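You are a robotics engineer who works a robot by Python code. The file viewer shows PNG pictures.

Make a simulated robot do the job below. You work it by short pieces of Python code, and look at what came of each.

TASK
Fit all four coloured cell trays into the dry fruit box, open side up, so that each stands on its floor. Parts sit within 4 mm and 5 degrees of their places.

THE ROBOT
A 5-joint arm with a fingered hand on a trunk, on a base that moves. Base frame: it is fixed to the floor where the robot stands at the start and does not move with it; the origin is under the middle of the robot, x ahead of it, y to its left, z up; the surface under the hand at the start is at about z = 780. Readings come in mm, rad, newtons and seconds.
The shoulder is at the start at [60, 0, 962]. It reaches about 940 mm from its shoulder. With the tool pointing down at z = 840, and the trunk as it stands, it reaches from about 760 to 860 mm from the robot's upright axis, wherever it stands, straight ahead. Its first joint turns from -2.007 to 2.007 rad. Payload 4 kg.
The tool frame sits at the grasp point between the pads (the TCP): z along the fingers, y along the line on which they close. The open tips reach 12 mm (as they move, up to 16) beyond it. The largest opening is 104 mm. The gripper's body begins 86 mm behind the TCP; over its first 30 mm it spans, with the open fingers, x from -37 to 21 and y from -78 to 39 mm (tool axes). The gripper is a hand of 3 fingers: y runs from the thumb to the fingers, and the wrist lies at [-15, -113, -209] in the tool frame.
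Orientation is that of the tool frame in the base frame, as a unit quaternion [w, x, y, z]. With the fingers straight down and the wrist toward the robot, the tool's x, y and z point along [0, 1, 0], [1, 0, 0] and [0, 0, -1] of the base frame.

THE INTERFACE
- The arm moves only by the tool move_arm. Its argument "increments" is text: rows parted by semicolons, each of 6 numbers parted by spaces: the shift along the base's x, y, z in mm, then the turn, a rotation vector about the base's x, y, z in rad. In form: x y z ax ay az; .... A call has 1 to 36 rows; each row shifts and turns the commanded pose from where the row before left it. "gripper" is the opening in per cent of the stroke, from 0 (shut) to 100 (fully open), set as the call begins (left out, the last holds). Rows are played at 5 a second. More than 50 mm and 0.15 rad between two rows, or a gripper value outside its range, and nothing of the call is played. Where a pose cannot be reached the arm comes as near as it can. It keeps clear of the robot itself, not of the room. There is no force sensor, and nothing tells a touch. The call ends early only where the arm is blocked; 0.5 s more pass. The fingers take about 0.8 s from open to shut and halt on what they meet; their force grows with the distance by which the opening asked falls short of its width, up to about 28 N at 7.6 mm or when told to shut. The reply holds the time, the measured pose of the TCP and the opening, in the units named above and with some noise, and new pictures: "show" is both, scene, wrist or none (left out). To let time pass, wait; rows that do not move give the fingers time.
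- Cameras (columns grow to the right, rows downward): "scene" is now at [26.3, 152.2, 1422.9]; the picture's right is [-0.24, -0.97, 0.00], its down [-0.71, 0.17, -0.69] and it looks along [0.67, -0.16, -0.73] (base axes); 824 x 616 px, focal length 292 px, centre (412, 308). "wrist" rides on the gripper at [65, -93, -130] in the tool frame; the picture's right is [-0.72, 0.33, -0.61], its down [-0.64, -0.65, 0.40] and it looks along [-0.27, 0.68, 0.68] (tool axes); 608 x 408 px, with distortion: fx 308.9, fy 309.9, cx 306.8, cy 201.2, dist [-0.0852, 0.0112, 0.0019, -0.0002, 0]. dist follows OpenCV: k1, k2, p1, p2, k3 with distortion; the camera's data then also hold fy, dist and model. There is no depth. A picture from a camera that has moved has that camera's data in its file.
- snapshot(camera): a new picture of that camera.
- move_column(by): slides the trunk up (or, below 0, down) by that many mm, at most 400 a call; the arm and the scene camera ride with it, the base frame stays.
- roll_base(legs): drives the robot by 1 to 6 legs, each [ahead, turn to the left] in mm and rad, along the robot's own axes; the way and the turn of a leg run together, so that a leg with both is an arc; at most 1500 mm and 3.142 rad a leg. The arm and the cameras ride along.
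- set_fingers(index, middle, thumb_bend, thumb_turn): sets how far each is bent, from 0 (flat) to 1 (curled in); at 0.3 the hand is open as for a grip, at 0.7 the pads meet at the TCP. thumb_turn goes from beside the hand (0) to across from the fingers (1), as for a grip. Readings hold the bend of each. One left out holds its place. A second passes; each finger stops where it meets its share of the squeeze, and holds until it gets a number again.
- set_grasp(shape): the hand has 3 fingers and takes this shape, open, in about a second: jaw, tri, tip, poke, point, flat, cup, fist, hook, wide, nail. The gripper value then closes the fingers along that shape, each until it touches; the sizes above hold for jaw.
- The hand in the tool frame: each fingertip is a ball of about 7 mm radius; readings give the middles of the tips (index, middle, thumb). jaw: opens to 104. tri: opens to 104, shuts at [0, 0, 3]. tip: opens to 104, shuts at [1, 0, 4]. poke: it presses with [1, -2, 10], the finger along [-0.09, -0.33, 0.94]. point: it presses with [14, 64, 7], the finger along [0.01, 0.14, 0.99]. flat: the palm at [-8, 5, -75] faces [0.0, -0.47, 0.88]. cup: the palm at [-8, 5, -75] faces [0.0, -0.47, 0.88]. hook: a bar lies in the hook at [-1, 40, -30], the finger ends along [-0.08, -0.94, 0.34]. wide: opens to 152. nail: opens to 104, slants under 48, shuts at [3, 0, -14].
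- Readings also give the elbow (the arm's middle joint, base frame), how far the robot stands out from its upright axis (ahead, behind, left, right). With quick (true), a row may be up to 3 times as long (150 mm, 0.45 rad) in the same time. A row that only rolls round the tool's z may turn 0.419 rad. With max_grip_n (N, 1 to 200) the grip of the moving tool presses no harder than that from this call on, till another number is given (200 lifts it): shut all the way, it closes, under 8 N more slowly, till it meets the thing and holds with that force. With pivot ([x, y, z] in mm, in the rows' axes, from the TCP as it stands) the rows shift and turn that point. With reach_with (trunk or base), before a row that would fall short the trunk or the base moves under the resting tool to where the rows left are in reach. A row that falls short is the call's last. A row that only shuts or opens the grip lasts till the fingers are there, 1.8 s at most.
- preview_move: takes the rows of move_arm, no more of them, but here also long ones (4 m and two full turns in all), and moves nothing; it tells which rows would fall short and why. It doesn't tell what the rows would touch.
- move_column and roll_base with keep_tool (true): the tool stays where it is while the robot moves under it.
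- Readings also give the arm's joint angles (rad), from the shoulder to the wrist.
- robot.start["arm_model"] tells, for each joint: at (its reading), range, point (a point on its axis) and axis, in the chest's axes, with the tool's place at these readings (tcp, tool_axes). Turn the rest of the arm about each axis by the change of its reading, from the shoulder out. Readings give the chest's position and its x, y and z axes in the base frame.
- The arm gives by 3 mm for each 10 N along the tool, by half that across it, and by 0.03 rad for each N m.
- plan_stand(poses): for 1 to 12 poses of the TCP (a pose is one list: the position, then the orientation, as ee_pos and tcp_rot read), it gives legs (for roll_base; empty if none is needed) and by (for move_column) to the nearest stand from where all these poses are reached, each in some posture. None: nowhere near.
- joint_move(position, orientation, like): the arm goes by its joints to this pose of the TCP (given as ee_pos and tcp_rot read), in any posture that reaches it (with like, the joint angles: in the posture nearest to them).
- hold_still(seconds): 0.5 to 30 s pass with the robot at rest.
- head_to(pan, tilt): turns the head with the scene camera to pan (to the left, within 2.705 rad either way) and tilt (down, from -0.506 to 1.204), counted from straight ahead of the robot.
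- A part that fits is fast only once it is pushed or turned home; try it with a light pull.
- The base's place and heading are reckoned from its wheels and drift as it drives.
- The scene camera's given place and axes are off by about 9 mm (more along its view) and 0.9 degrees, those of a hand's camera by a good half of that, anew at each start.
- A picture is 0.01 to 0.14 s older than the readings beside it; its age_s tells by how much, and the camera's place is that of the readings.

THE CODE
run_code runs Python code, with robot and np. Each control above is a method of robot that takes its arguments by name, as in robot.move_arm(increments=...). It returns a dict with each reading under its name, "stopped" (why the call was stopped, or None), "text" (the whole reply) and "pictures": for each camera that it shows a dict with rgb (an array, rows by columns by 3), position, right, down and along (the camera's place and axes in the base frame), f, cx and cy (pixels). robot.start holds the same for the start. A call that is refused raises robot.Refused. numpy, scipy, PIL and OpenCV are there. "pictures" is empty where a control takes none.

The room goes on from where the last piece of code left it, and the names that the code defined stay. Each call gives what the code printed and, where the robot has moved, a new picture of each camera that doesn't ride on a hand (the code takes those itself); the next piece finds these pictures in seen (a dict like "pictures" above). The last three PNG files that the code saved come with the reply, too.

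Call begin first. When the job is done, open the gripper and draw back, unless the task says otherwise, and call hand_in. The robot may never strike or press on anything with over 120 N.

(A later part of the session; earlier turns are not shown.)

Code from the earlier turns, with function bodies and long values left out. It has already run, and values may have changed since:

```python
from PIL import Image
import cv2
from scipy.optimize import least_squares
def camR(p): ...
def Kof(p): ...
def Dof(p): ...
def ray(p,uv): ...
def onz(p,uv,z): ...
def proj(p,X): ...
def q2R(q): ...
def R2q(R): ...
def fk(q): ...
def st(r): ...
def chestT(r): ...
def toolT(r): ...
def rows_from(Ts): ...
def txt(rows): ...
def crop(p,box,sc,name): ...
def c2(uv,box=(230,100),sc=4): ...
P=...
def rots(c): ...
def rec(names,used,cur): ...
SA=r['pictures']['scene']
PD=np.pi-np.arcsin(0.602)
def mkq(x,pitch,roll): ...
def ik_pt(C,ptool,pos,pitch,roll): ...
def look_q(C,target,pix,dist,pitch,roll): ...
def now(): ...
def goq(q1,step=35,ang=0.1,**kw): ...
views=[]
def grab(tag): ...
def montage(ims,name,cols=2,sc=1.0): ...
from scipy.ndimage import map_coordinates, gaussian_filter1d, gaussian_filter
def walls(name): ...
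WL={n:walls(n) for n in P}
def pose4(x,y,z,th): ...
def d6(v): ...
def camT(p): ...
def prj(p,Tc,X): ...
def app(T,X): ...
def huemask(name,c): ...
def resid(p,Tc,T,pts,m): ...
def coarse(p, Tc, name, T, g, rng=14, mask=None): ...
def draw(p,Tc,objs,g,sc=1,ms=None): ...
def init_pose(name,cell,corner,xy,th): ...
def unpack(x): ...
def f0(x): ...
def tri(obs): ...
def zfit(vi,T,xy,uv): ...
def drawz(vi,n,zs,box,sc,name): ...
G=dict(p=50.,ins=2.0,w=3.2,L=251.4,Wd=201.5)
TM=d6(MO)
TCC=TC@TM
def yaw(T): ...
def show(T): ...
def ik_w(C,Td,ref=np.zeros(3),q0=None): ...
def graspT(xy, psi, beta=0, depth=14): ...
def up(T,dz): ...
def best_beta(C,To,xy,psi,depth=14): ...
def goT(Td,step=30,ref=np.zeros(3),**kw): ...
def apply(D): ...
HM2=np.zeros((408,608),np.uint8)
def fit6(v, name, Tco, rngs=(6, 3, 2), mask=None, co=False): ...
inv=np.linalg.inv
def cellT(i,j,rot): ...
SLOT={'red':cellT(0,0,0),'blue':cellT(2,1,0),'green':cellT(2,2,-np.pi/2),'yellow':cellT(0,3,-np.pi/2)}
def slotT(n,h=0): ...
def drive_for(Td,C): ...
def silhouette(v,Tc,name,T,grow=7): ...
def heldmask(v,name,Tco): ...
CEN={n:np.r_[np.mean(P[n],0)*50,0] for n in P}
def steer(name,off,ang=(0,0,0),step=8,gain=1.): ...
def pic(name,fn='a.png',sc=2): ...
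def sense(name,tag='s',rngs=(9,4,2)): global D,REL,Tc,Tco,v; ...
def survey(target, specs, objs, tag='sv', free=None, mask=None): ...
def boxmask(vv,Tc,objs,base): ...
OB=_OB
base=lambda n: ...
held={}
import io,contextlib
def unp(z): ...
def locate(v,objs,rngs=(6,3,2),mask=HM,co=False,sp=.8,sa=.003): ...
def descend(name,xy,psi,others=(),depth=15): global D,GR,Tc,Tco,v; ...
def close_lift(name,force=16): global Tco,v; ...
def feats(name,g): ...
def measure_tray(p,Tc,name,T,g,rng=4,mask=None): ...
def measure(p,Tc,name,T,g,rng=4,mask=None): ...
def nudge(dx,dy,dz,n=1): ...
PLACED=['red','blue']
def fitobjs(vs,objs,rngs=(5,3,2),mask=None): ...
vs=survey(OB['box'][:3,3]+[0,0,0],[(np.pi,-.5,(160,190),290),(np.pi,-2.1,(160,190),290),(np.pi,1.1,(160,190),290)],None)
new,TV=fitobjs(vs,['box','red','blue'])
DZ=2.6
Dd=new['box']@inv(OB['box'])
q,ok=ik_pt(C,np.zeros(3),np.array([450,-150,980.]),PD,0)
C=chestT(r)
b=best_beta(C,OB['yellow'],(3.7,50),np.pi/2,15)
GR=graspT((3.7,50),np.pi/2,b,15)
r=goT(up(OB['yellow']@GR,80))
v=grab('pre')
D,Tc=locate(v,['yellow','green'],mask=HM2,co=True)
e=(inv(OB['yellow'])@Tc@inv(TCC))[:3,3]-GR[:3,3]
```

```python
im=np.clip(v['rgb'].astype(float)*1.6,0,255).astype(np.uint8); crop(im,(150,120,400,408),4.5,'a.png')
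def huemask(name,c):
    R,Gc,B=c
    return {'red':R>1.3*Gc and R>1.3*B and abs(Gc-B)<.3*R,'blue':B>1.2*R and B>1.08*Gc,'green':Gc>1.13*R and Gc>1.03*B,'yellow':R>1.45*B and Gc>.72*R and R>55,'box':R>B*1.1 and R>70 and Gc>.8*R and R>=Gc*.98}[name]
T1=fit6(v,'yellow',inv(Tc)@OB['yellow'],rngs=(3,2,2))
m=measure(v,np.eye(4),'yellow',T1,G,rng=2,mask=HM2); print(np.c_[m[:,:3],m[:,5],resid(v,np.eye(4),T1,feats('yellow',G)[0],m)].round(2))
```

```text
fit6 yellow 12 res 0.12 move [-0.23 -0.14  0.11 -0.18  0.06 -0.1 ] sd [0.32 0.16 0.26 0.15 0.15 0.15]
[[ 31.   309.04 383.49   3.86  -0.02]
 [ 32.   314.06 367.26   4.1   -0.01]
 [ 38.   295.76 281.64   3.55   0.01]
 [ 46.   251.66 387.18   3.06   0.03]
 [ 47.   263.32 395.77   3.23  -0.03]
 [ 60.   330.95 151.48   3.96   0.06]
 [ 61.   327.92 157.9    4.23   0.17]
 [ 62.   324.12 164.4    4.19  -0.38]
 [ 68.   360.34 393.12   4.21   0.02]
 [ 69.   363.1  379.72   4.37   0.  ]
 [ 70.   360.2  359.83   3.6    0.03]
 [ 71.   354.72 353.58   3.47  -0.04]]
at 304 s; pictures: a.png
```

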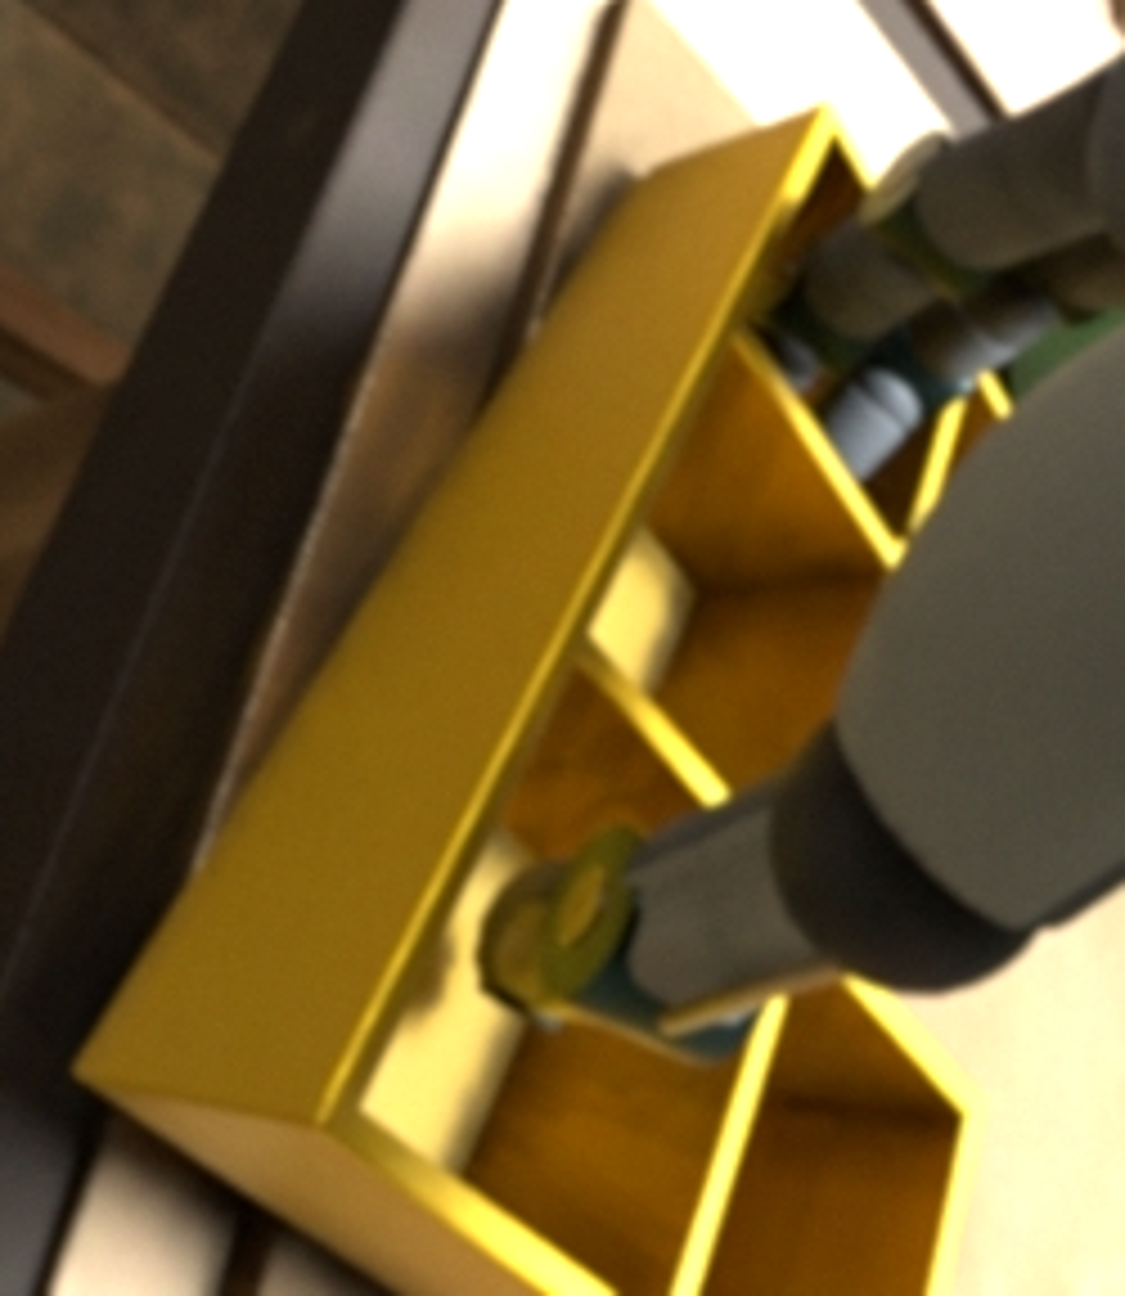

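```python
def inside(name,X,tol=0.):
    # is local point within the tray's solid outline (as a filled block)
    X=np.atleast_2d(X); ok=np.zeros(len(X),bool)
    for i,j in P[name]: ok|=(np.abs(X[:,0]-i*50)<25.001)&(np.abs(X[:,1]-j*50)<25.001)
    return ok&(X[:,2]<0)&(X[:,2]>-G['h'])
def bfeats(name,h):
    pts=[];ts=[];os_=[];fn=[]
    for m,d,outer in WL[name]:
        if not outer: continue
        t=np.array([-d[1],d[0]])
        for s in (-.36,-.18,0,.18,.36):
            pts.append(np.r_[(m+t*s)*50-d*.5,-h]); ts.append(np.r_[t,0]); os_.append([0,0,-1]); fn.append(np.r_[d,0])
    return tuple(np.array(a,float) for a in (pts,ts,os_,fn))
def measure_b(v,name,Tco,rng,mask):
    pts,ts_,os_,fn=bfeats(name,G['h']); I=np.eye(4); cam=inv(Tco)[:3,3]; img=v['rgb'].astype(float); out=[]
    for k in range(len(pts)):
        if (cam-pts[k])@fn[k]<15: continue
        L=pts[k]+fn[k]*1.5+np.linspace(0,.5,60)[:,None]*(cam-pts[k])
        if inside(name,L).any(): continue
        uv=prj(v,I,app(Tco,[pts[k],pts[k]+ts_[k]*3.5,pts[k]-ts_[k]*3.5,pts[k]+os_[k]])); u0=uv[0]
        if not(7<u0[0]<600 and 7<u0[1]<400) or mask[int(u0[1]),int(u0[0])]: continue
        tv=uv[1]-uv[2]; hl=np.linalg.norm(tv)/2; tv/=2*hl; nv=np.array([-tv[1],tv[0]])
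        if (uv[3]-u0)@nv<0: nv=-nv
        ts=np.arange(-(rng+3),rng+3.01,.25); Q=u0+ts[:,None,None]*nv+np.linspace(-hl,hl,9)[None,:,None]*tv
        pr=np.stack([map_coordinates(img[...,c],[Q[...,1],Q[...,0]],order=1,mode='nearest').mean(1) for c in range(3)],1)
        gr=np.linalg.norm(gaussian_filter1d(pr,2,order=1,axis=0)*4,axis=1); i=np.where(np.abs(ts)<=rng,gr,-1).argmax()
        if gr[i]<6 or abs(ts[i])>rng-.3: continue
        den=gr[i-1]-2*gr[i]+gr[i+1]; t0=ts[i]+(.25*np.clip(.5*(gr[i-1]-gr[i+1])/den,-1,1) if den<0 else 0)
        out.append((k,*(u0+nv*t0),*nv,gr[i]))
    return np.array(out).reshape(-1,6)
with contextlib.redirect_stdout(io.StringIO()):
    chk=[(views[i],'red',fit6(views[i],'red',held[i],rngs=(2,2))) for i in (24,25,28,32,34)]+[(v,'yellow',T1)]
for vv,n,T in chk:
    m=measure_b(vv,n,T,4,HM2); s_=least_squares(lambda h:resid(vv,np.eye(4),T,bfeats(n,h[0])[0],m),[34.],loss='soft_l1',f_scale=.3); print(n,len(m),s_.x,s_.fun.round(1))
```

```text
red 13 [35.471] [ 0.5 -0.2 -0.2 -0.1 -0.2  1.   1.   1.  -0.1 -0.2 -0.   0.   0.1]
red 12 [35.545] [ 0.3 -0.4  0.4  0.7  0.7  1.2  0.4 -0.1 -0.1 -0.1 -0.2 -0.5]
red 11 [35.15] [-0.1 -0.1  0.4  0.5  0.6  1.3  0.3  0.5 -0.3 -0.3 -0.4]
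red 13 [35.651] [-0.2 -0.1  0.6  0.6  0.7  1.6  0.6  0.6  0.   0.  -0.7 -0.7 -0.6]
red 12 [35.762] [ 0.1  0.5  0.7  0.7  0.7  0.3  0.   0.1 -0.8 -0.2 -0.8 -0.2]
yellow 16 [36.371] [-0.2  0.3  0.1 -0.1 -0.3 -0.2 -0.1 -0.5 -0.7  0.8  0.8  0.8  1.2  0.6  0.2  0.1]
at 304 s; pictures: none, as the robot has not moved
```

```python
G['h']=35.3
def fit6(v,name,Tco,rngs=(6,3,2),mask=None,co=False):
    mask=HM2 if mask is None else mask
    I=np.eye(4); F=feats(name,G)[0]; c=F.mean(0); A=pose4(*c,0); Ai=np.linalg.inv(A); z=np.zeros(6); FB=bfeats(name,G['h'])[0]
    TT=lambda z:Tco@A@d6(z)@Ai
    for rg in rngs:
        m=measure(v,I,name,TT(z),G,rng=rg,mask=mask); mb=measure_b(v,name,TT(z),rg,mask)
        s=least_squares(lambda z:np.r_[resid(v,I,TT(z),F,m)/.2,resid(v,I,TT(z),FB,mb)/.5,z[:3]/3,z[3:]/.03],z,loss='cauchy' if rg<=3 else 'soft_l1',x_scale='jac'); z=s.x
    sd=np.sqrt(np.diag(np.linalg.inv(s.jac.T@s.jac)))
    print('fit6',name,len(m),len(mb),'res',(np.median(np.abs(s.fun[:-6]))).round(2),'move',np.r_[z[:3],np.degrees(z[3:])].round(2),'sd',np.r_[sd[:3],np.degrees(sd[3:])].round(2))
    return TT(z)
Tco=fit6(v,'yellow',T1,rngs=(3,2)); print(show(Tc@Tco),show(OB['yellow']))
close_lift('yellow',force=200)
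for d in ['0 0 15 0 0 0','0 0 -2 0 0 0','1 0 0 0 0 0','0 0 -2 0 0 0','0 0 20 0 0 0;0 0 20 0 0 0']:
    robot.move_arm(increments=d); v=grab('t'); Tco=fit6(v,'yellow',Tco); print(v['r']['finger_gap'],show(camT(v)@TM@Tco))
```

```text
fit6 yellow 13 17 res 0.46 move [-1.02 -0.35  0.88  0.02  0.27 -0.2 ] sd [0.19 0.11 0.21 0.14 0.17 0.11]
[347.128 237.492 826.985  -0.168   0.33  -15.653] [348.685 237.447 825.721   0.      0.    -15.358]
51.1 [0.52, 0.51, 0.48, 1.0] [[5.8, 30.9, 4.7], [-12.2, 31.9, 4.7], [0.3, -36.1, 3.2]]
fit6 yellow 12 17 res 0.41 move [-0.41 -1.51  0.43  0.05  0.04  0.21] sd [0.19 0.11 0.2  0.14 0.16 0.11]
tray in world [346.565 235.629 827.686  -0.292   0.37  -15.443]
fit6 yellow 11 19 res 0.66 move [ 0.29 -0.53 -0.55  0.31  1.85 -0.4 ] sd [0.21 0.11 0.24 0.15 0.14 0.12]
tray in world [347.027 236.179 858.707   0.048   2.283 -15.786]
41.4 [[5.7, 26.3, 4.2], [-11.4, 28.1, 3.6], [0.6, -31.9, 2.3]]
fit6 yellow 11 19 res 0.46 move [ 0.2   0.26  0.21 -0.06 -0.15  0.09] sd [0.2  0.11 0.21 0.14 0.14 0.12]
40.9 [346.648 235.038 872.439  -0.125   2.176 -15.713]
fit6 yellow 11 19 res 0.37 move [ 0.04 -0.02 -0.05 -0.04  0.   -0.03] sd [0.18 0.1  0.2  0.14 0.14 0.11]
40.9 [347.498 235.641 871.01    0.008   2.144 -15.755]
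fit6 yellow 11 19 res 0.3 move [ 0.06  0.35  0.53 -0.37 -0.65  1.05] sd [0.17 0.1  0.17 0.13 0.13 0.11]
41.1 [349.527 236.246 871.152  -0.384   1.556 -14.657]
fit6 yellow 11 19 res 0.38 move [-0.11 -0.01  0.14 -0.04 -0.31  0.24] sd [0.19 0.1  0.18 0.13 0.13 0.11]
40.9 [348.905 235.667 868.937  -0.458   1.15  -14.336]
fit6 yellow 11 18 res 0.22 move [ 0.3  -0.07 -0.46  0.27 -0.02 -0.43] sd [0.18 0.1  0.18 0.12 0.12 0.1 ]
41.1 [347.802 234.872 910.278  -0.199   1.107 -14.876]
at 313 s; pictures: scene, m2.png
```

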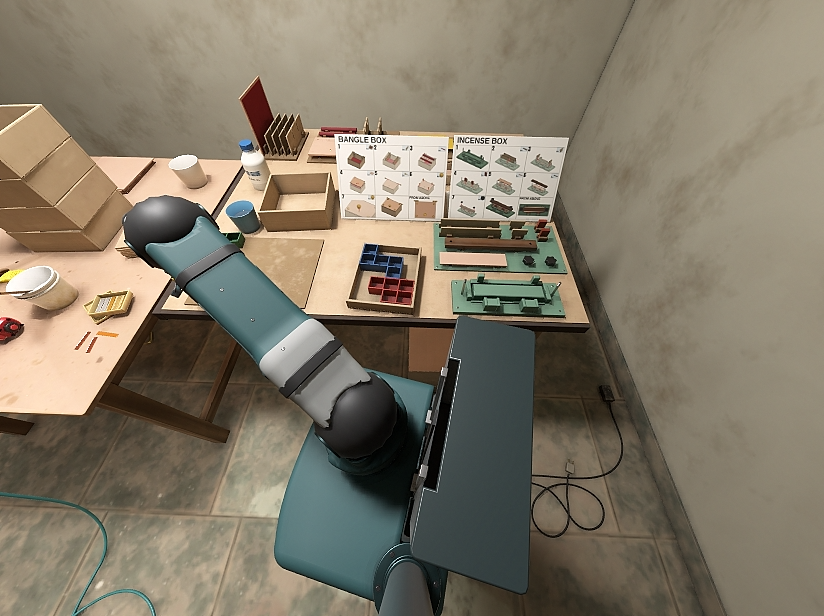

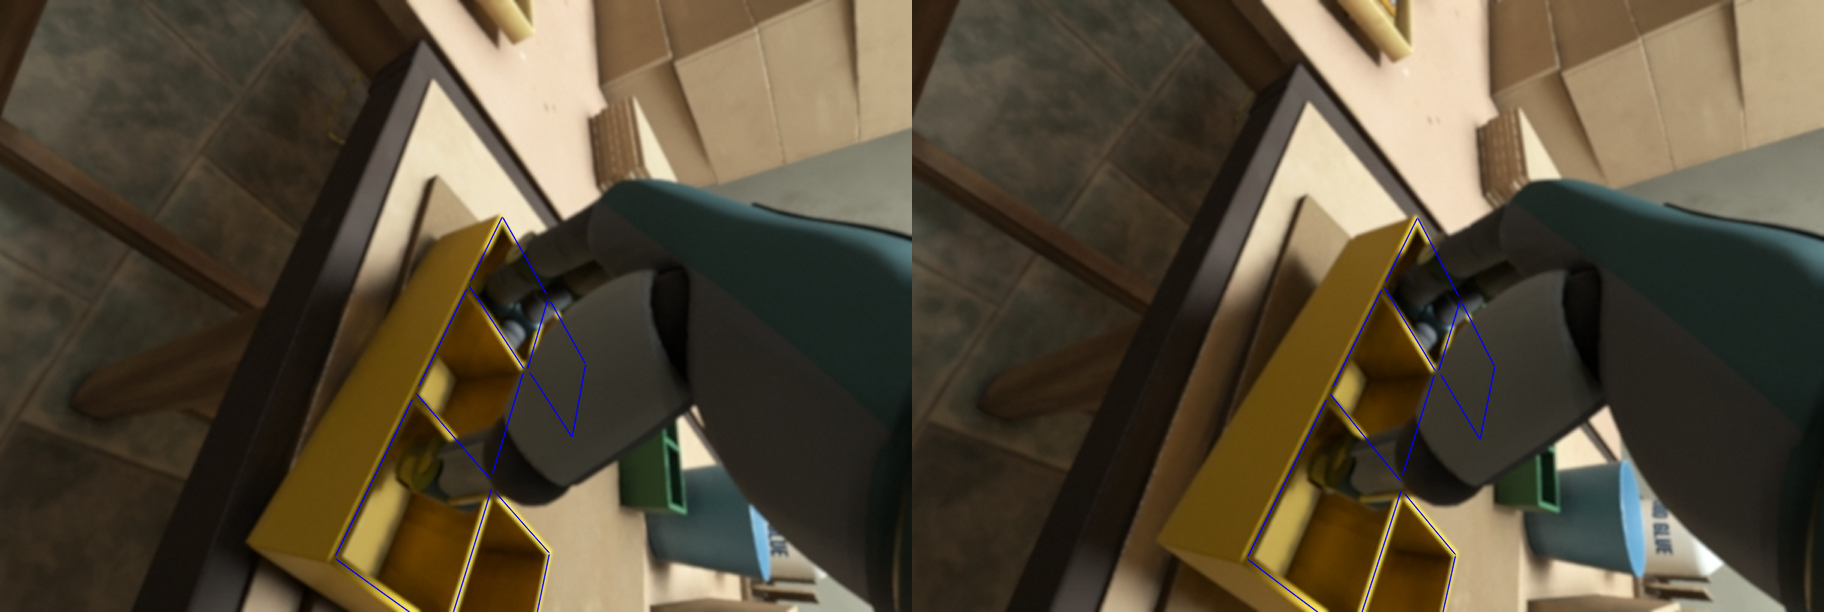

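```python
def efeats(name,h):
    pts=[];ts=[];os_=[];kind=[]
    for m,d,outer in WL[name]:
        t=np.array([-d[1],d[0]]); c=m*50-d*2*outer
        for s in (-16,-8,0,8,16):
            for sg in (1,-1):
                pts.append(np.r_[c+t*s+d*1.5*sg,0]); ts.append(np.r_[t,0]); os_.append(np.r_[d*sg,0]); kind.append(0)
            if outer: pts.append(np.r_[c+t*s+d*1.5,-h]); ts.append(np.r_[t,0]); os_.append(np.r_[d,0]); kind.append(1)
    cs=set(P[name])
    for i,j in cs:
        for a in(-1,1):
            for b in (-1,1):
                if (i+a,j) not in cs and (i,j+b) not in cs:
                    for z in (-7,-14,-21,-28): pts.append([i*50+a*24.5,j*50+b*24.5,z]); ts.append([0,0,1]); os_.append([a*.707,b*.707,0]); kind.append(2)
    return np.array(pts,float),np.array(ts,float),np.array(os_,float),np.array(kind)
def measure_e(v,name,Tco,rng,mask):
    pts,ts_,os_,kind=efeats(name,G['h']); I=np.eye(4); cam=inv(Tco)[:3,3]; img=v['rgb'].astype(float); out=[]
    U=[prj(v,I,app(Tco,a)) for a in (pts,pts+ts_*3,pts-ts_*3)]
    for k in range(len(pts)):
        u0=U[0][k]
        if not(6<u0[0]<601 and 6<u0[1]<401) or mask[int(u0[1]),int(u0[0])]: continue
        if kind[k]:
            if kind[k]==1 and (cam-pts[k])@os_[k]<15: continue
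            if inside(name,pts[k]+os_[k]*1.5+np.linspace(0,.5,60)[:,None]*(cam-pts[k])).any(): continue
        tv=U[1][k]-U[2][k]; hl=np.linalg.norm(tv)/2
        if hl<1: continue
        tv/=2*hl; nv=np.array([-tv[1],tv[0]])
        ts=np.arange(-(rng+3),rng+3.01,.25); Q=u0+ts[:,None,None]*nv+np.linspace(-hl,hl,7)[None,:,None]*tv
        pr=np.stack([map_coordinates(img[...,c],[Q[...,1],Q[...,0]],order=1,mode='nearest').mean(1) for c in range(3)],1)
        gr=np.linalg.norm(gaussian_filter1d(pr,2,order=1,axis=0)*4,axis=1); i=np.where(np.abs(ts)<=rng,gr,-1).argmax()
        if gr[i]<7 or abs(ts[i])>rng-.2: continue
        den=gr[i-1]-2*gr[i]+gr[i+1]; t0=ts[i]+(.25*np.clip(.5*(gr[i-1]-gr[i+1])/den,-1,1) if den<0 else 0)
        out.append((k,*(u0+nv*t0),*nv,gr[i]))
    return np.array(out).reshape(-1,6)
def refine(v,name,Tco,mask=None,fith=False,rngs=(1.75,1.5)):
    mask=HM2 if mask is None else mask
    I=np.eye(4); A=pose4(*CEN[name],0); Ai=inv(A); z=np.zeros(7); TT=lambda z:Tco@A@d6(z[:6])@Ai
    E0=efeats(name,G['h']); isb=(E0[3]==1)[:,None]*np.array([0,0,-1.]); F=feats(name,G)[0]
    for rg in rngs:
        m=measure_e(v,name,TT(z),rg,mask); mr=measure(v,I,name,TT(z),G,rng=2,mask=mask)
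        s=least_squares(lambda z:np.r_[resid(v,I,TT(z),E0[0]+isb*z[6],m)/.4,resid(v,I,TT(z),F,mr)/.25,z[:3]/3,z[3:6]/.03,z[6]/(3 if fith else .01)],z,loss='cauchy',x_scale='jac'); z=s.x
    sd=np.sqrt(np.diag(inv(s.jac.T@s.jac)))
    print('refine',len(m),len(mr),'res',np.median(np.abs(s.fun)).round(2),'move',np.r_[z[:3],np.degrees(z[3:6]),z[6]].round(2),'sd',np.r_[sd[:3],np.degrees(sd[3:6]),sd[6]].round(2))
    return TT(z)
for vv,n,T in chk: T2=refine(vv,n,T,fith=True); print(show(camT(vv)@TM@T2))
T2=refine(v,'yellow',Tco,fith=True)
```

```text
refine 99 34 res 0.41 move [ 0.07 -0.02 -0.03 -0.09 -0.17  0.04  0.35] sd [0.06 0.04 0.08 0.07 0.11 0.06 0.22]
[ 320.709 -270.207  931.753    1.425   -0.033    0.354]
refine 91 36 res 0.43 move [ 0.06 -0.04 -0.08 -0.03 -0.07  0.03  0.27] sd [0.06 0.04 0.08 0.07 0.11 0.06 0.28]
[ 401.823 -398.331  912.222    1.31     0.04   -15.799]
refine 94 36 res 0.35 move [ 0.07 -0.03 -0.06 -0.05 -0.11  0.04  0.12] sd [0.06 0.03 0.07 0.06 0.11 0.05 0.32]
[ 385.558 -325.666  892.398   -1.781    0.007   -4.223]
refine 96 33 res 0.35 move [ 0.1  -0.04 -0.1  -0.   -0.13  0.07  0.38] sd [0.06 0.03 0.08 0.07 0.11 0.05 0.31]
[ 385.905 -322.87   865.389   -0.106   -0.253   -4.317]
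refine 98 33 res 0.39 move [ 0.06 -0.03 -0.07 -0.01 -0.05  0.04  0.52] sd [0.05 0.03 0.07 0.07 0.1  0.05 0.36]
[ 382.588 -323.423  850.847   -0.095    0.22    -4.37 ]
refine 49 12 res 0.45 move [ 0.62  0.33 -0.47  0.18  0.15  0.33  0.43] sd [0.16 0.11 0.16 0.13 0.11 0.08 0.53]
[349.285 237.161 826.052  -0.145   0.202 -15.124]
refine 55 9 res 0.61 move [ 1.84  0.76 -1.47  0.28 -0.27  0.55  1.31] sd [0.21 0.15 0.19 0.16 0.13 0.12 0.36]
at 313 s; pictures: none, as the robot has not moved
```

```python
G['h']=35.6
def zoomfit(v,name,T,box,sc,fn,gain=1.5,mask=None):
    im=cv2.resize(np.clip(v['rgb'].astype(float)*gain,0,255).astype(np.uint8),None,fx=sc,fy=sc,interpolation=cv2.INTER_CUBIC)
    E=efeats(name,G['h']); m=measure_e(v,name,T,1.75,HM2 if mask is None else mask); used=set(m[:,0].astype(int))
    for k,u in enumerate(prj(v,np.eye(4),app(T,E[0]))):
        cv2.circle(im,tuple(np.round((u+.5)*sc-.5).astype(int).tolist()),2,(0,255,255) if k in used else (255,0,255),-1)
    I_=Image.fromarray(im).crop([b*sc for b in box])
    if fn: I_.save(fn)
    return np.array(I_)
montage([zoomfit(v,'yellow',Tco,(150,120,400,408),4,None),zoomfit(v,'yellow',T2,(150,120,400,408),4,None)],'m.png')
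```

```text
at 313 s; pictures: m.png
```

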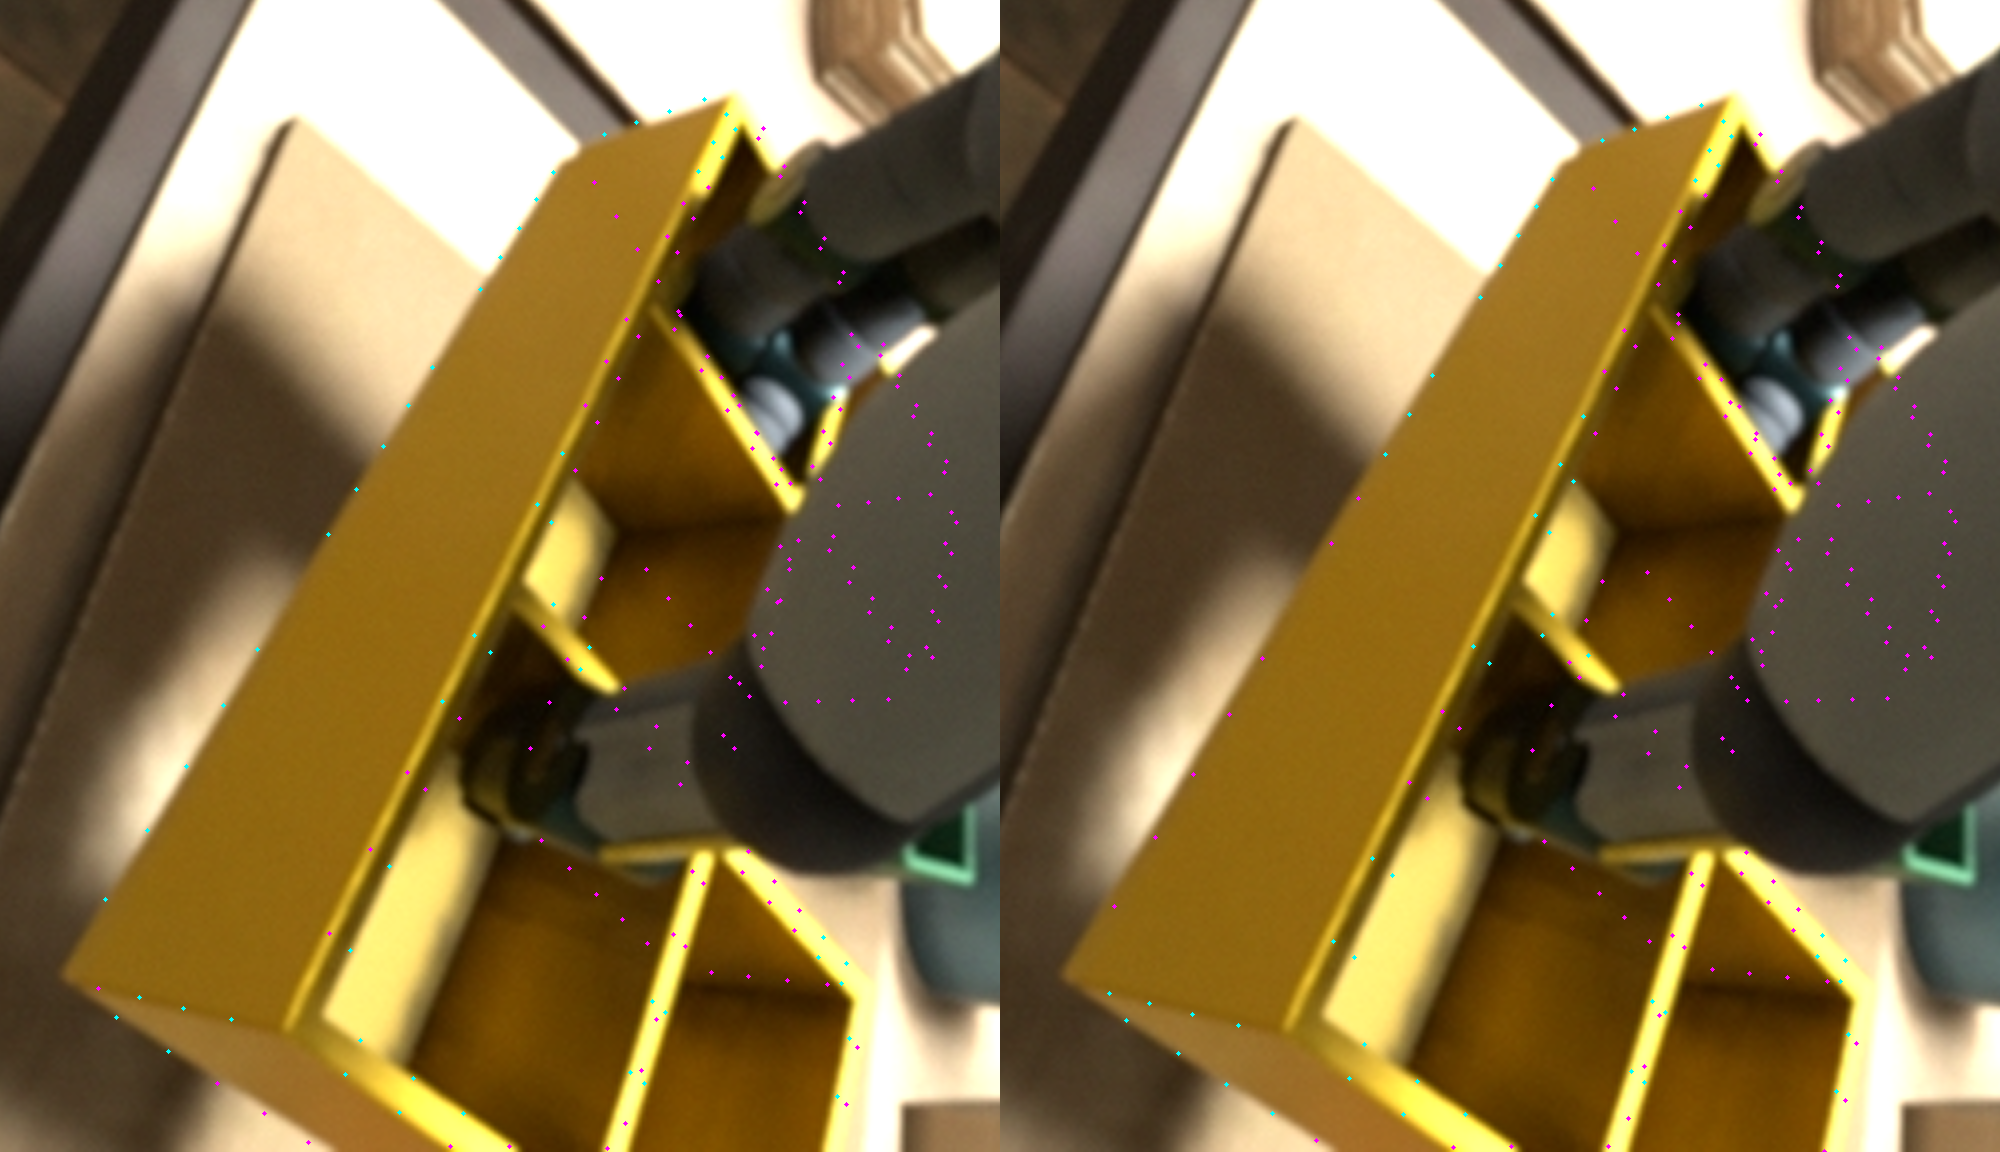

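```python
r=robot.move_arm(increments='0 0 25 0 0 0;0 0 25 0 0 0')
r=now(); C=chestT(r); q=np.array(r['joint angles'])
q1,ok=ik_pt(C,np.zeros(3),np.array([400,-200,950.]),q[1]+q[3]+q[5],q[6]); print(q1,ok)
r=goq(q1,step=25)
r=robot.roll_base(legs=[[465,0]]); st(r)
v=grab('moved'); Tco=fit6(v,'yellow',Tco); Tco=refine(v,'yellow',Tco); H=TCC@Tco
def free_yaw(C,name,H,gxy,pos,z,y0):
    def Tt(a):
        T=pose4(0,0,z,a); T[:2,3]=np.array(pos)-T[:2,:2]@np.array(gxy); return T
    s=least_squares(lambda a:ik_w(C,Tt(a[0])@inv(H))[2],[y0],x_scale=.1,jac='3-point'); return Tt(s.x[0])
C=chestT(v['r']); Tput=free_yaw(C,'yellow',H,(0,50),(475,160),825.7,-1.3); print(show(Tput),ik_w(C,Tput@inv(H)))
r=goT(up(Tput,40)@inv(H),step=20)
v=grab('put'); Tco=fit6(v,'yellow',Tco); Tco=refine(v,'yellow',Tco); Tc=camT(v)@TM; print(show(Tc@Tco))
Image.fromarray(draw(v,Tc,{'yellow':Tc@Tco,'green':OB['green']},G,2)).save('a.png')
```

```text
[ 1.164  0.393  0.     2.312  0.    -0.268 -0.473] True
{'time': 322.4, 'stopped': None, 'ee_pos': [490.0, 262.0, 953.0], 'tcp_rot': [0.131, 0.47, 0.87, -0.068], 'finger_gap': 41.1, 'joint angles': [1.159, 0.386, 0.0, 2.313, 0.0, -0.262, -0.468], 'robot x, y, heading': [21.1, 105.9, 1.376], 'chest position': [17.3, 105.4, 1160.1]}
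fit6 yellow 8 18 res 0.58 move [ 0.68  0.5  -0.83 -0.26  0.58 -0.55] sd [0.24 0.15 0.26 0.29 0.17 0.24]
refine 49 10 res 0.71 move [ 0.06  0.19 -0.11 -0.27  0.53  0.06  0.  ] sd [0.14 0.13 0.19 0.21 0.12 0.15 0.01]
[428.956 140.508 825.7     0.      0.    -67.056] (array([ 1.377,  0.807,  0.   ,  2.302,  0.   , -0.7  , -0.516]), True, array([-0.,  0.]))
fit6 yellow 9 19 res 0.35 move [-0.98 -0.38  0.23  0.01 -0.28  0.02] sd [0.21 0.14 0.22 0.24 0.14 0.2 ]
refine 51 9 res 0.74 move [-0.09 -0.11  0.14  0.34  0.29  0.4   0.  ] sd [0.17 0.11 0.18 0.14 0.14 0.11 0.01]
[428.331 142.048 867.73    0.429   0.107 -66.881]
at 326 s; pictures: scene, a.png
```

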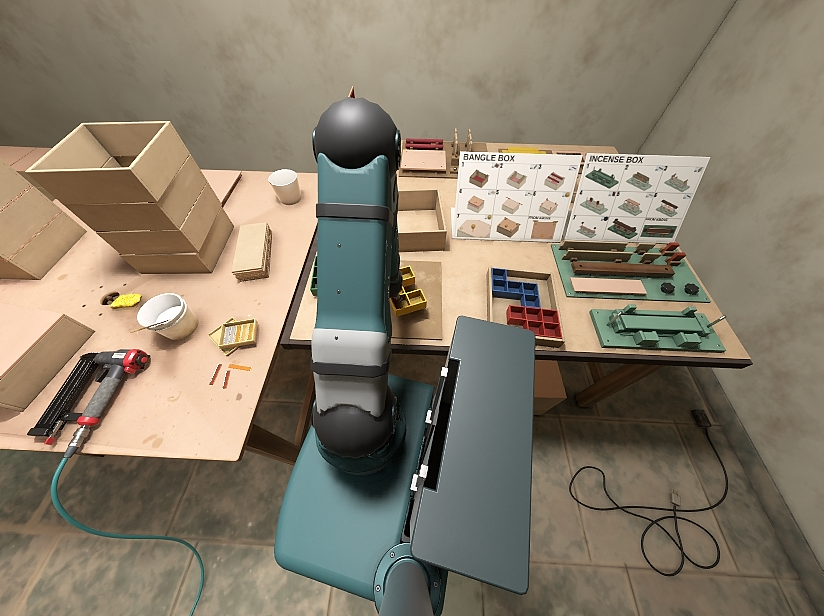

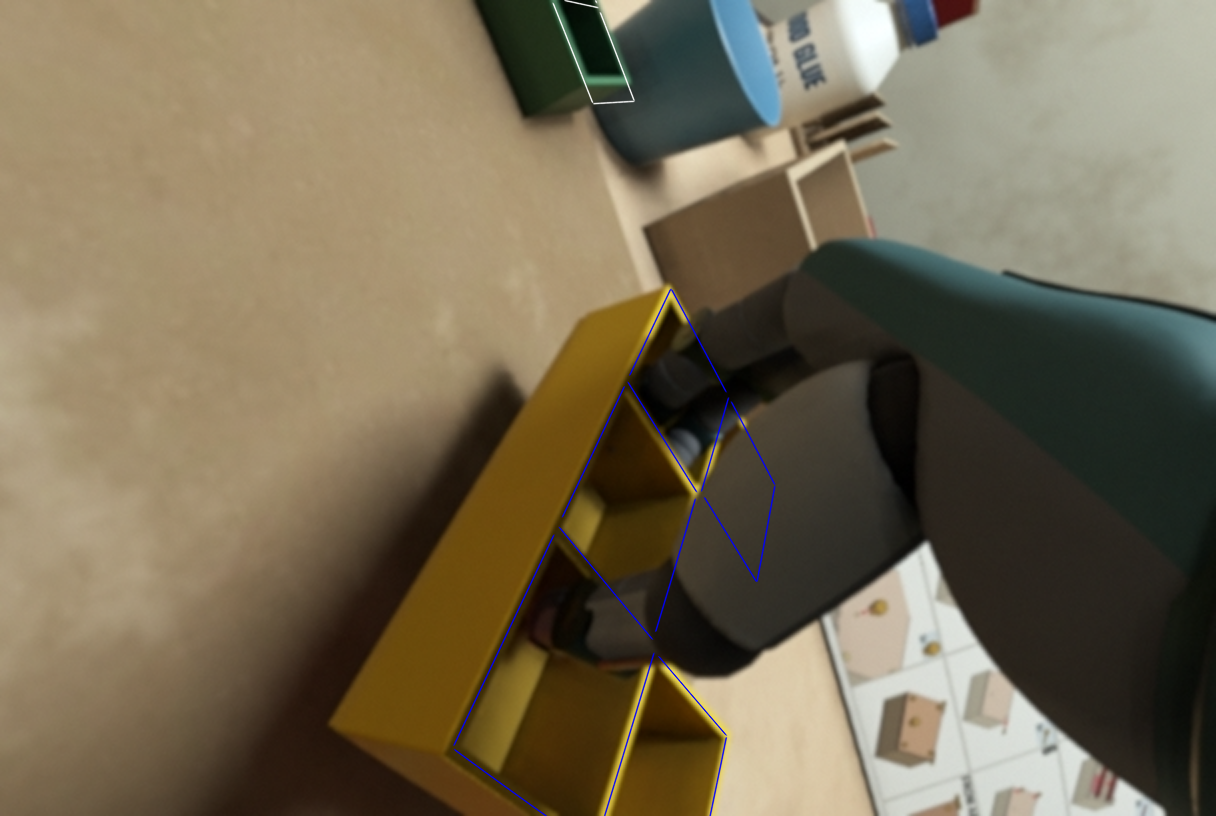

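```python
robot.move_arm(increments='0 0 -12 0 0 0;0 0 -12 0 0 0;0 0 -12 0 0 0')
def track(a,b,pts):
    g=lambda v_:cv2.cvtColor(v_['rgb'],cv2.COLOR_RGB2GRAY)
    p1,s_,_=cv2.calcOpticalFlowPyrLK(g(a),g(b),np.array(pts,np.float32).reshape(-1,1,2),None,winSize=(17,17),maxLevel=1); return (p1.reshape(-1,2)-pts).round(1).ravel()
tp=np.array([(230,374),(335,147),(361,369),(281,264)],float)
v0=grab('t')
r=robot.move_arm(increments='0 0 0 0 0 0',gripper=44); print(r['finger_gap'],r['fingertips'])
for d in ['0 0 0 0 0 0','0 0 2 0 0 0','1 0 0 0 0 0','0 0 -2 0 0 0','0 0 3 0 0 0','-1 0 0 0 0 0','0 1 0 0 0 0','0 0 -3 0 0 0','0 -1 0 0 0 0','0 0 1 0 0 0']:
    robot.move_arm(increments=d); v=grab('t'); print(v['r']['time'],v['r']['finger_gap'],v['r']['ee_pos'],track(v0,v,tp)); v0=v
Tco=fit6(v,'yellow',Tco); Tco=refine(v,'yellow',Tco); Tc=camT(v)@TM; print(show(Tc@Tco))
Image.fromarray(draw(v,Tc,{'yellow':Tc@Tco},G,2)).save('a.png')
```

```text
49.1 [[5.9, 30.2, 4.1], [-11.8, 31.4, 4.3], [0.1, -35.4, 3.5]]
330.0 47.4 [478.0, 157.6, 818.9] [-5.8 -3.8 -5.5  2.2 -7.5 -0.5 -5.7 -0.7]
331.2 47.9 [477.7, 159.4, 820.1] [ 2.6  1.7  0.5 -0.3 -1.8  1.   0.8 -0.7]
332.2 47.5 [479.3, 157.6, 819.7] [-0.2 -0.  -0.1 -0.1  0.3 -2.9 -0.1  0.4]
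333.4 47.5 [478.4, 157.6, 818.4] [-0.1  0.  -0.8 -0.3  2.3  0.4 -0.3  0.1]
334.5 47.5 [480.1, 158.5, 820.8] [-3.5 -0.8  1.3  0.3 -3.5  0.2 -1.1  0.4]
335.5 47.5 [478.6, 157.9, 821.4] [ 0.5  0.5 -0.1 -0.1  0.1  0.4 -0.   0.1]
337.0 47.5 [479.0, 159.7, 821.1] [-0.   0.2  0.   0.   0.4  1.4 -0.   0.1]
338.8 47.7 [477.8, 160.6, 819.1] [ 2.9 -0.4 -0.6  0.2  4.3 -0.5  1.8 -0.2]
340.3 47.9 [476.7, 159.4, 818.2] [-0.2 -0.2  0.  -0.1 -0.4  0.  -0.3 -0.3]
341.4 47.9 [476.8, 159.5, 819.2] [ 0.3  0.2  0.2  0.3 -0.9  0.4  0.  -0.1]
fit6 yellow 10 12 res 0.29 move [-0.    0.5  -4.32 -1.23  0.6  -0.97] sd [0.27 0.14 0.2  0.23 0.14 0.27]
refine 45 9 res 0.64 move [ 0.99  0.32 -0.77  0.11  0.15  0.45  0.  ] sd [0.22 0.12 0.19 0.19 0.13 0.16 0.01]
[428.647 141.983 827.197  -0.712   1.07  -67.338]
at 341 s; pictures: scene, a.png
```

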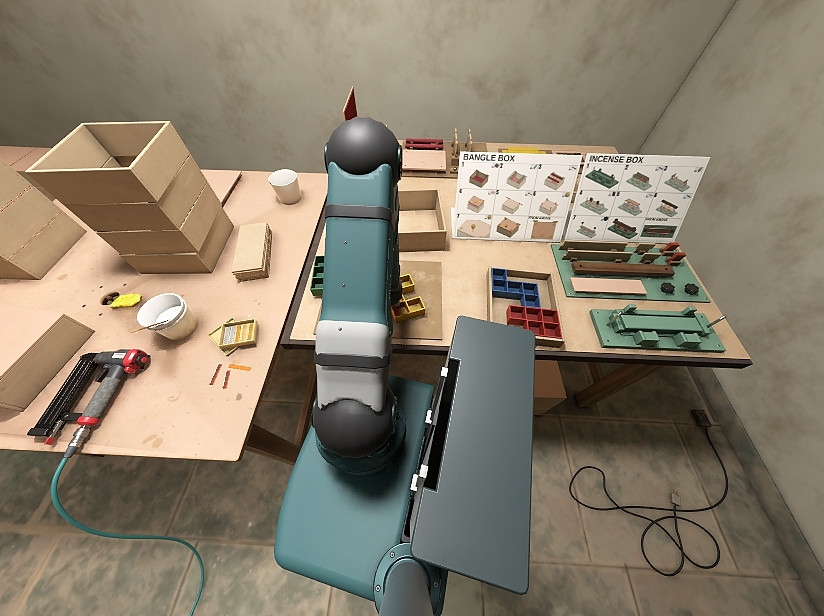

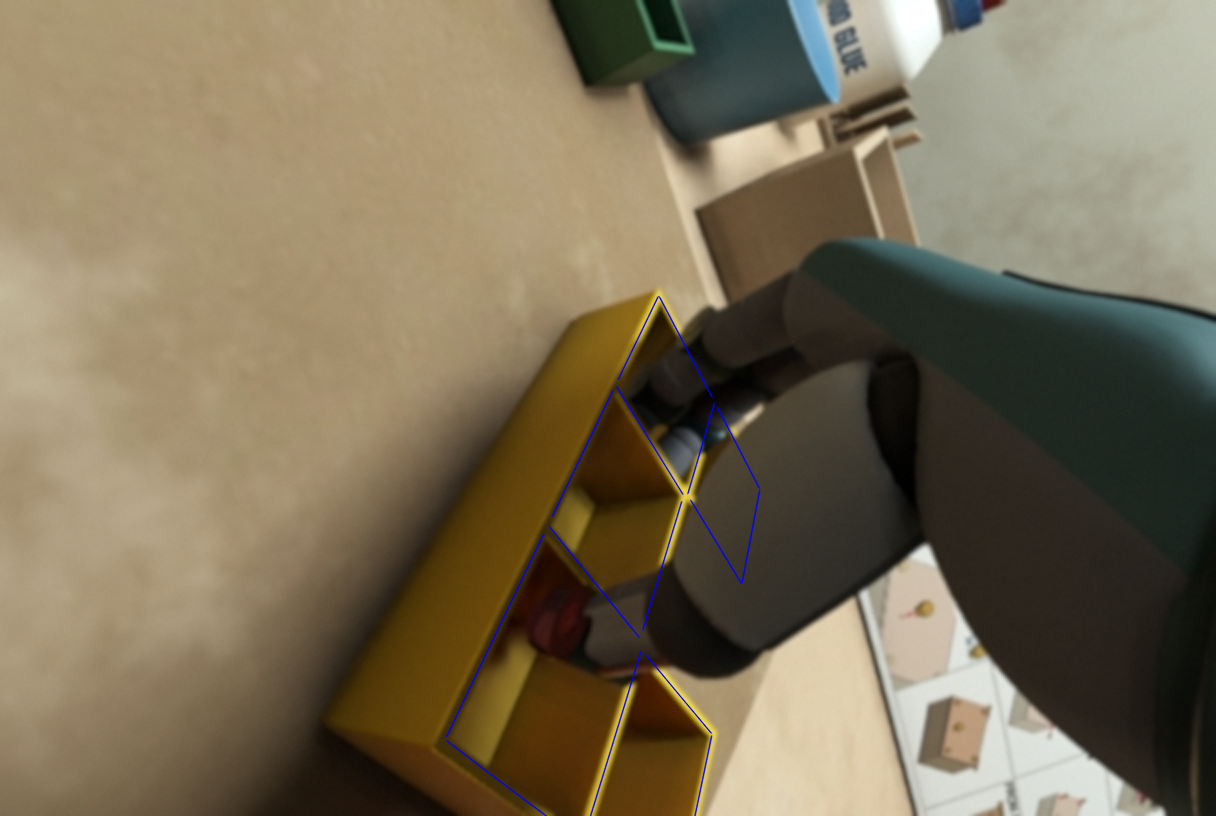

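```python
robot.move_arm(increments='0 0 7 0 0 0'); v=grab('t'); print(track(v0,v,tp)); v0=v
for d in ['0 0 2 0 0 0','1 0 0 0 0 0','0 0 -2 0 0 0','0 0 3 0 0 0','-1 0 0 0 0 0','0 1 0 0 0 0','0 0 -3 0 0 0','0 -1 0 0 0 0','0 0 1 0 0 0','0 0 -1 0 0 0']:
    robot.move_arm(increments=d); v=grab('t'); print(v['r']['time'],v['r']['finger_gap'],v['r']['ee_pos'],track(v0,v,tp)); v0=v
Tco=fit6(v,'yellow',Tco); Tco=refine(v,'yellow',Tco); Tc=camT(v)@TM; print(show(Tc@Tco))
```

```text
[-7.2 -6.2  0.9  0.3 -3.  -1.8 -0.1 -0.1]
343.6 47.2 [478.0, 158.6, 827.7] [ 1.7  1.1 -2.1  0.   0.8 -2.6 -0.5  0.2]
344.6 47.5 [478.6, 159.0, 828.8] [ 0.1  1.1  0.4 -0.4 -1.3 -0.4  0.3  0.3]
345.8 47.7 [479.8, 159.6, 826.2] [-0.4 -0.2  0.5 -0.  -0.5  2.5 -0.2 -0.1]
347.0 47.7 [478.5, 158.6, 830.3] [ 1.2  0.4 -0.1 -0.2 -0.6 -0.3  0.4 -0.8]
348.0 47.7 [478.8, 158.5, 827.8] [-0.2 -0.   0.1  0.   0.1 -0.1 -0.1  0.1]
348.8 47.7 [477.5, 160.6, 829.0] [-0.6 -0.1 -0.   0.2  0.3 -0.1 -0.2  0.4]
350.0 46.6 [478.4, 160.6, 826.0] [-0.3 -1.6  0.3  0.5 -4.8 18.7 -0.1 -1.1]
351.1 47.6 [478.5, 160.1, 827.1] [ 55.4  41.8   2.9   0.9 -22.1  51.6   3.4  -0.8]
352.2 47.6 [478.1, 158.3, 827.9] [  0.8   1.8  -1.6  -0.9   7.2 -22.3  -0.5   0.6]
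353.2 47.6 [478.2, 158.4, 827.5] [-0.1  0.2 -0.1  0.1  2.  -5.1 -0.   0.3]
fit6 yellow 8 19 res 0.47 move [-0.74 -0.3  -1.09 -0.37  4.59  0.05] sd [0.17 0.13 0.15 0.16 0.14 0.16]
refine 45 7 res 0.42 move [-0.49 -0.05  0.49  0.54  0.46  0.66  0.  ] sd [0.21 0.11 0.24 0.24 0.17 0.21 0.01]
[428.874 141.322 836.26   -0.395   5.991 -66.741]
at 353 s; pictures: scene
```

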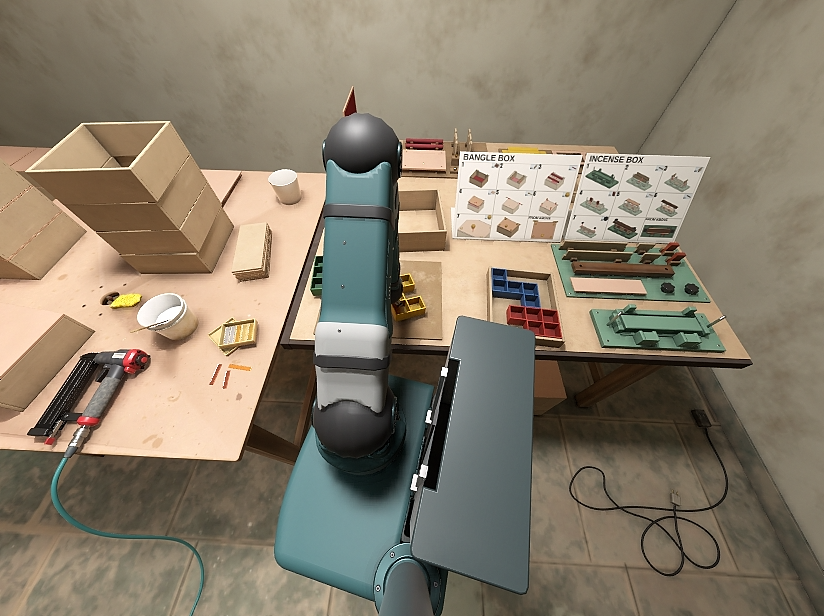

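```python
robot.move_arm(increments='0 0 -4 0 0 0;0 0 -3 0 0 0;0 0 -2.5 0 0 0')
r=robot.move_arm(increments='0 0 0 0 0 0;0 0 0 0 0 0',gripper=64); print(r['finger_gap'])
r=robot.move_arm(increments='0 0 10 0 0 0;0 0 20 0 0 0;0 0 30 0 0 0;0 0 30 0 0 0')
OB['yellow']=pose4(428.7,142,825.7,np.radians(-67))
vs=survey(np.array([490,200,825.]),[(np.pi-.1,-.3,(170,220),290)],None)
v=vs[0]; Ty=OB['yellow'].copy(); D,Tc=locate(v,['green'],mask=HM2,co=True); apply(D); OB['yellow']=Ty
D,Tc=locate(v,['yellow'],mask=HM2,co=True); OB['yellow']=D@OB['yellow']
new,TV=fitobjs(vs,['yellow','green']); OB.update(new); print({n:show(T).round(1) for n,T in OB.items()})
Image.fromarray(draw(v,TV[0],OB,G,2)).save('a.png')
```

```text
66.1
locate {'green': 19} shift [-2.04  8.14] deg 0.34 cam [ 0.   0.  -0.1  0.3  0.7  0.1] res 0.04
locate {'yellow': 79} shift [ 0.5  -1.44] deg 0.21 cam [ 0.1  0.  -0.3  0.2  0.7  0.1] res 0.03
n [(0, 'yellow', 79), (0, 'green', 19)] res 0.0310962778077871
{'box': array([ 485.4, -250.9,  822.5,    0. ,    0. ,   -4.1]), 'green': array([526.2, 320.8, 825.5,   0. ,   0. ,   7.2]), 'yellow': array([429.3, 140.5, 825.4,   0. ,   0. , -66.8]), 'red': array([ 380.2, -319.4,  825.1,    0. ,    0. ,   -4.3]), 'blue': array([ 484. , -276. ,  825.2,    0. ,    0. ,   -4.2])}
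at 360 s; pictures: scene, a.png
```

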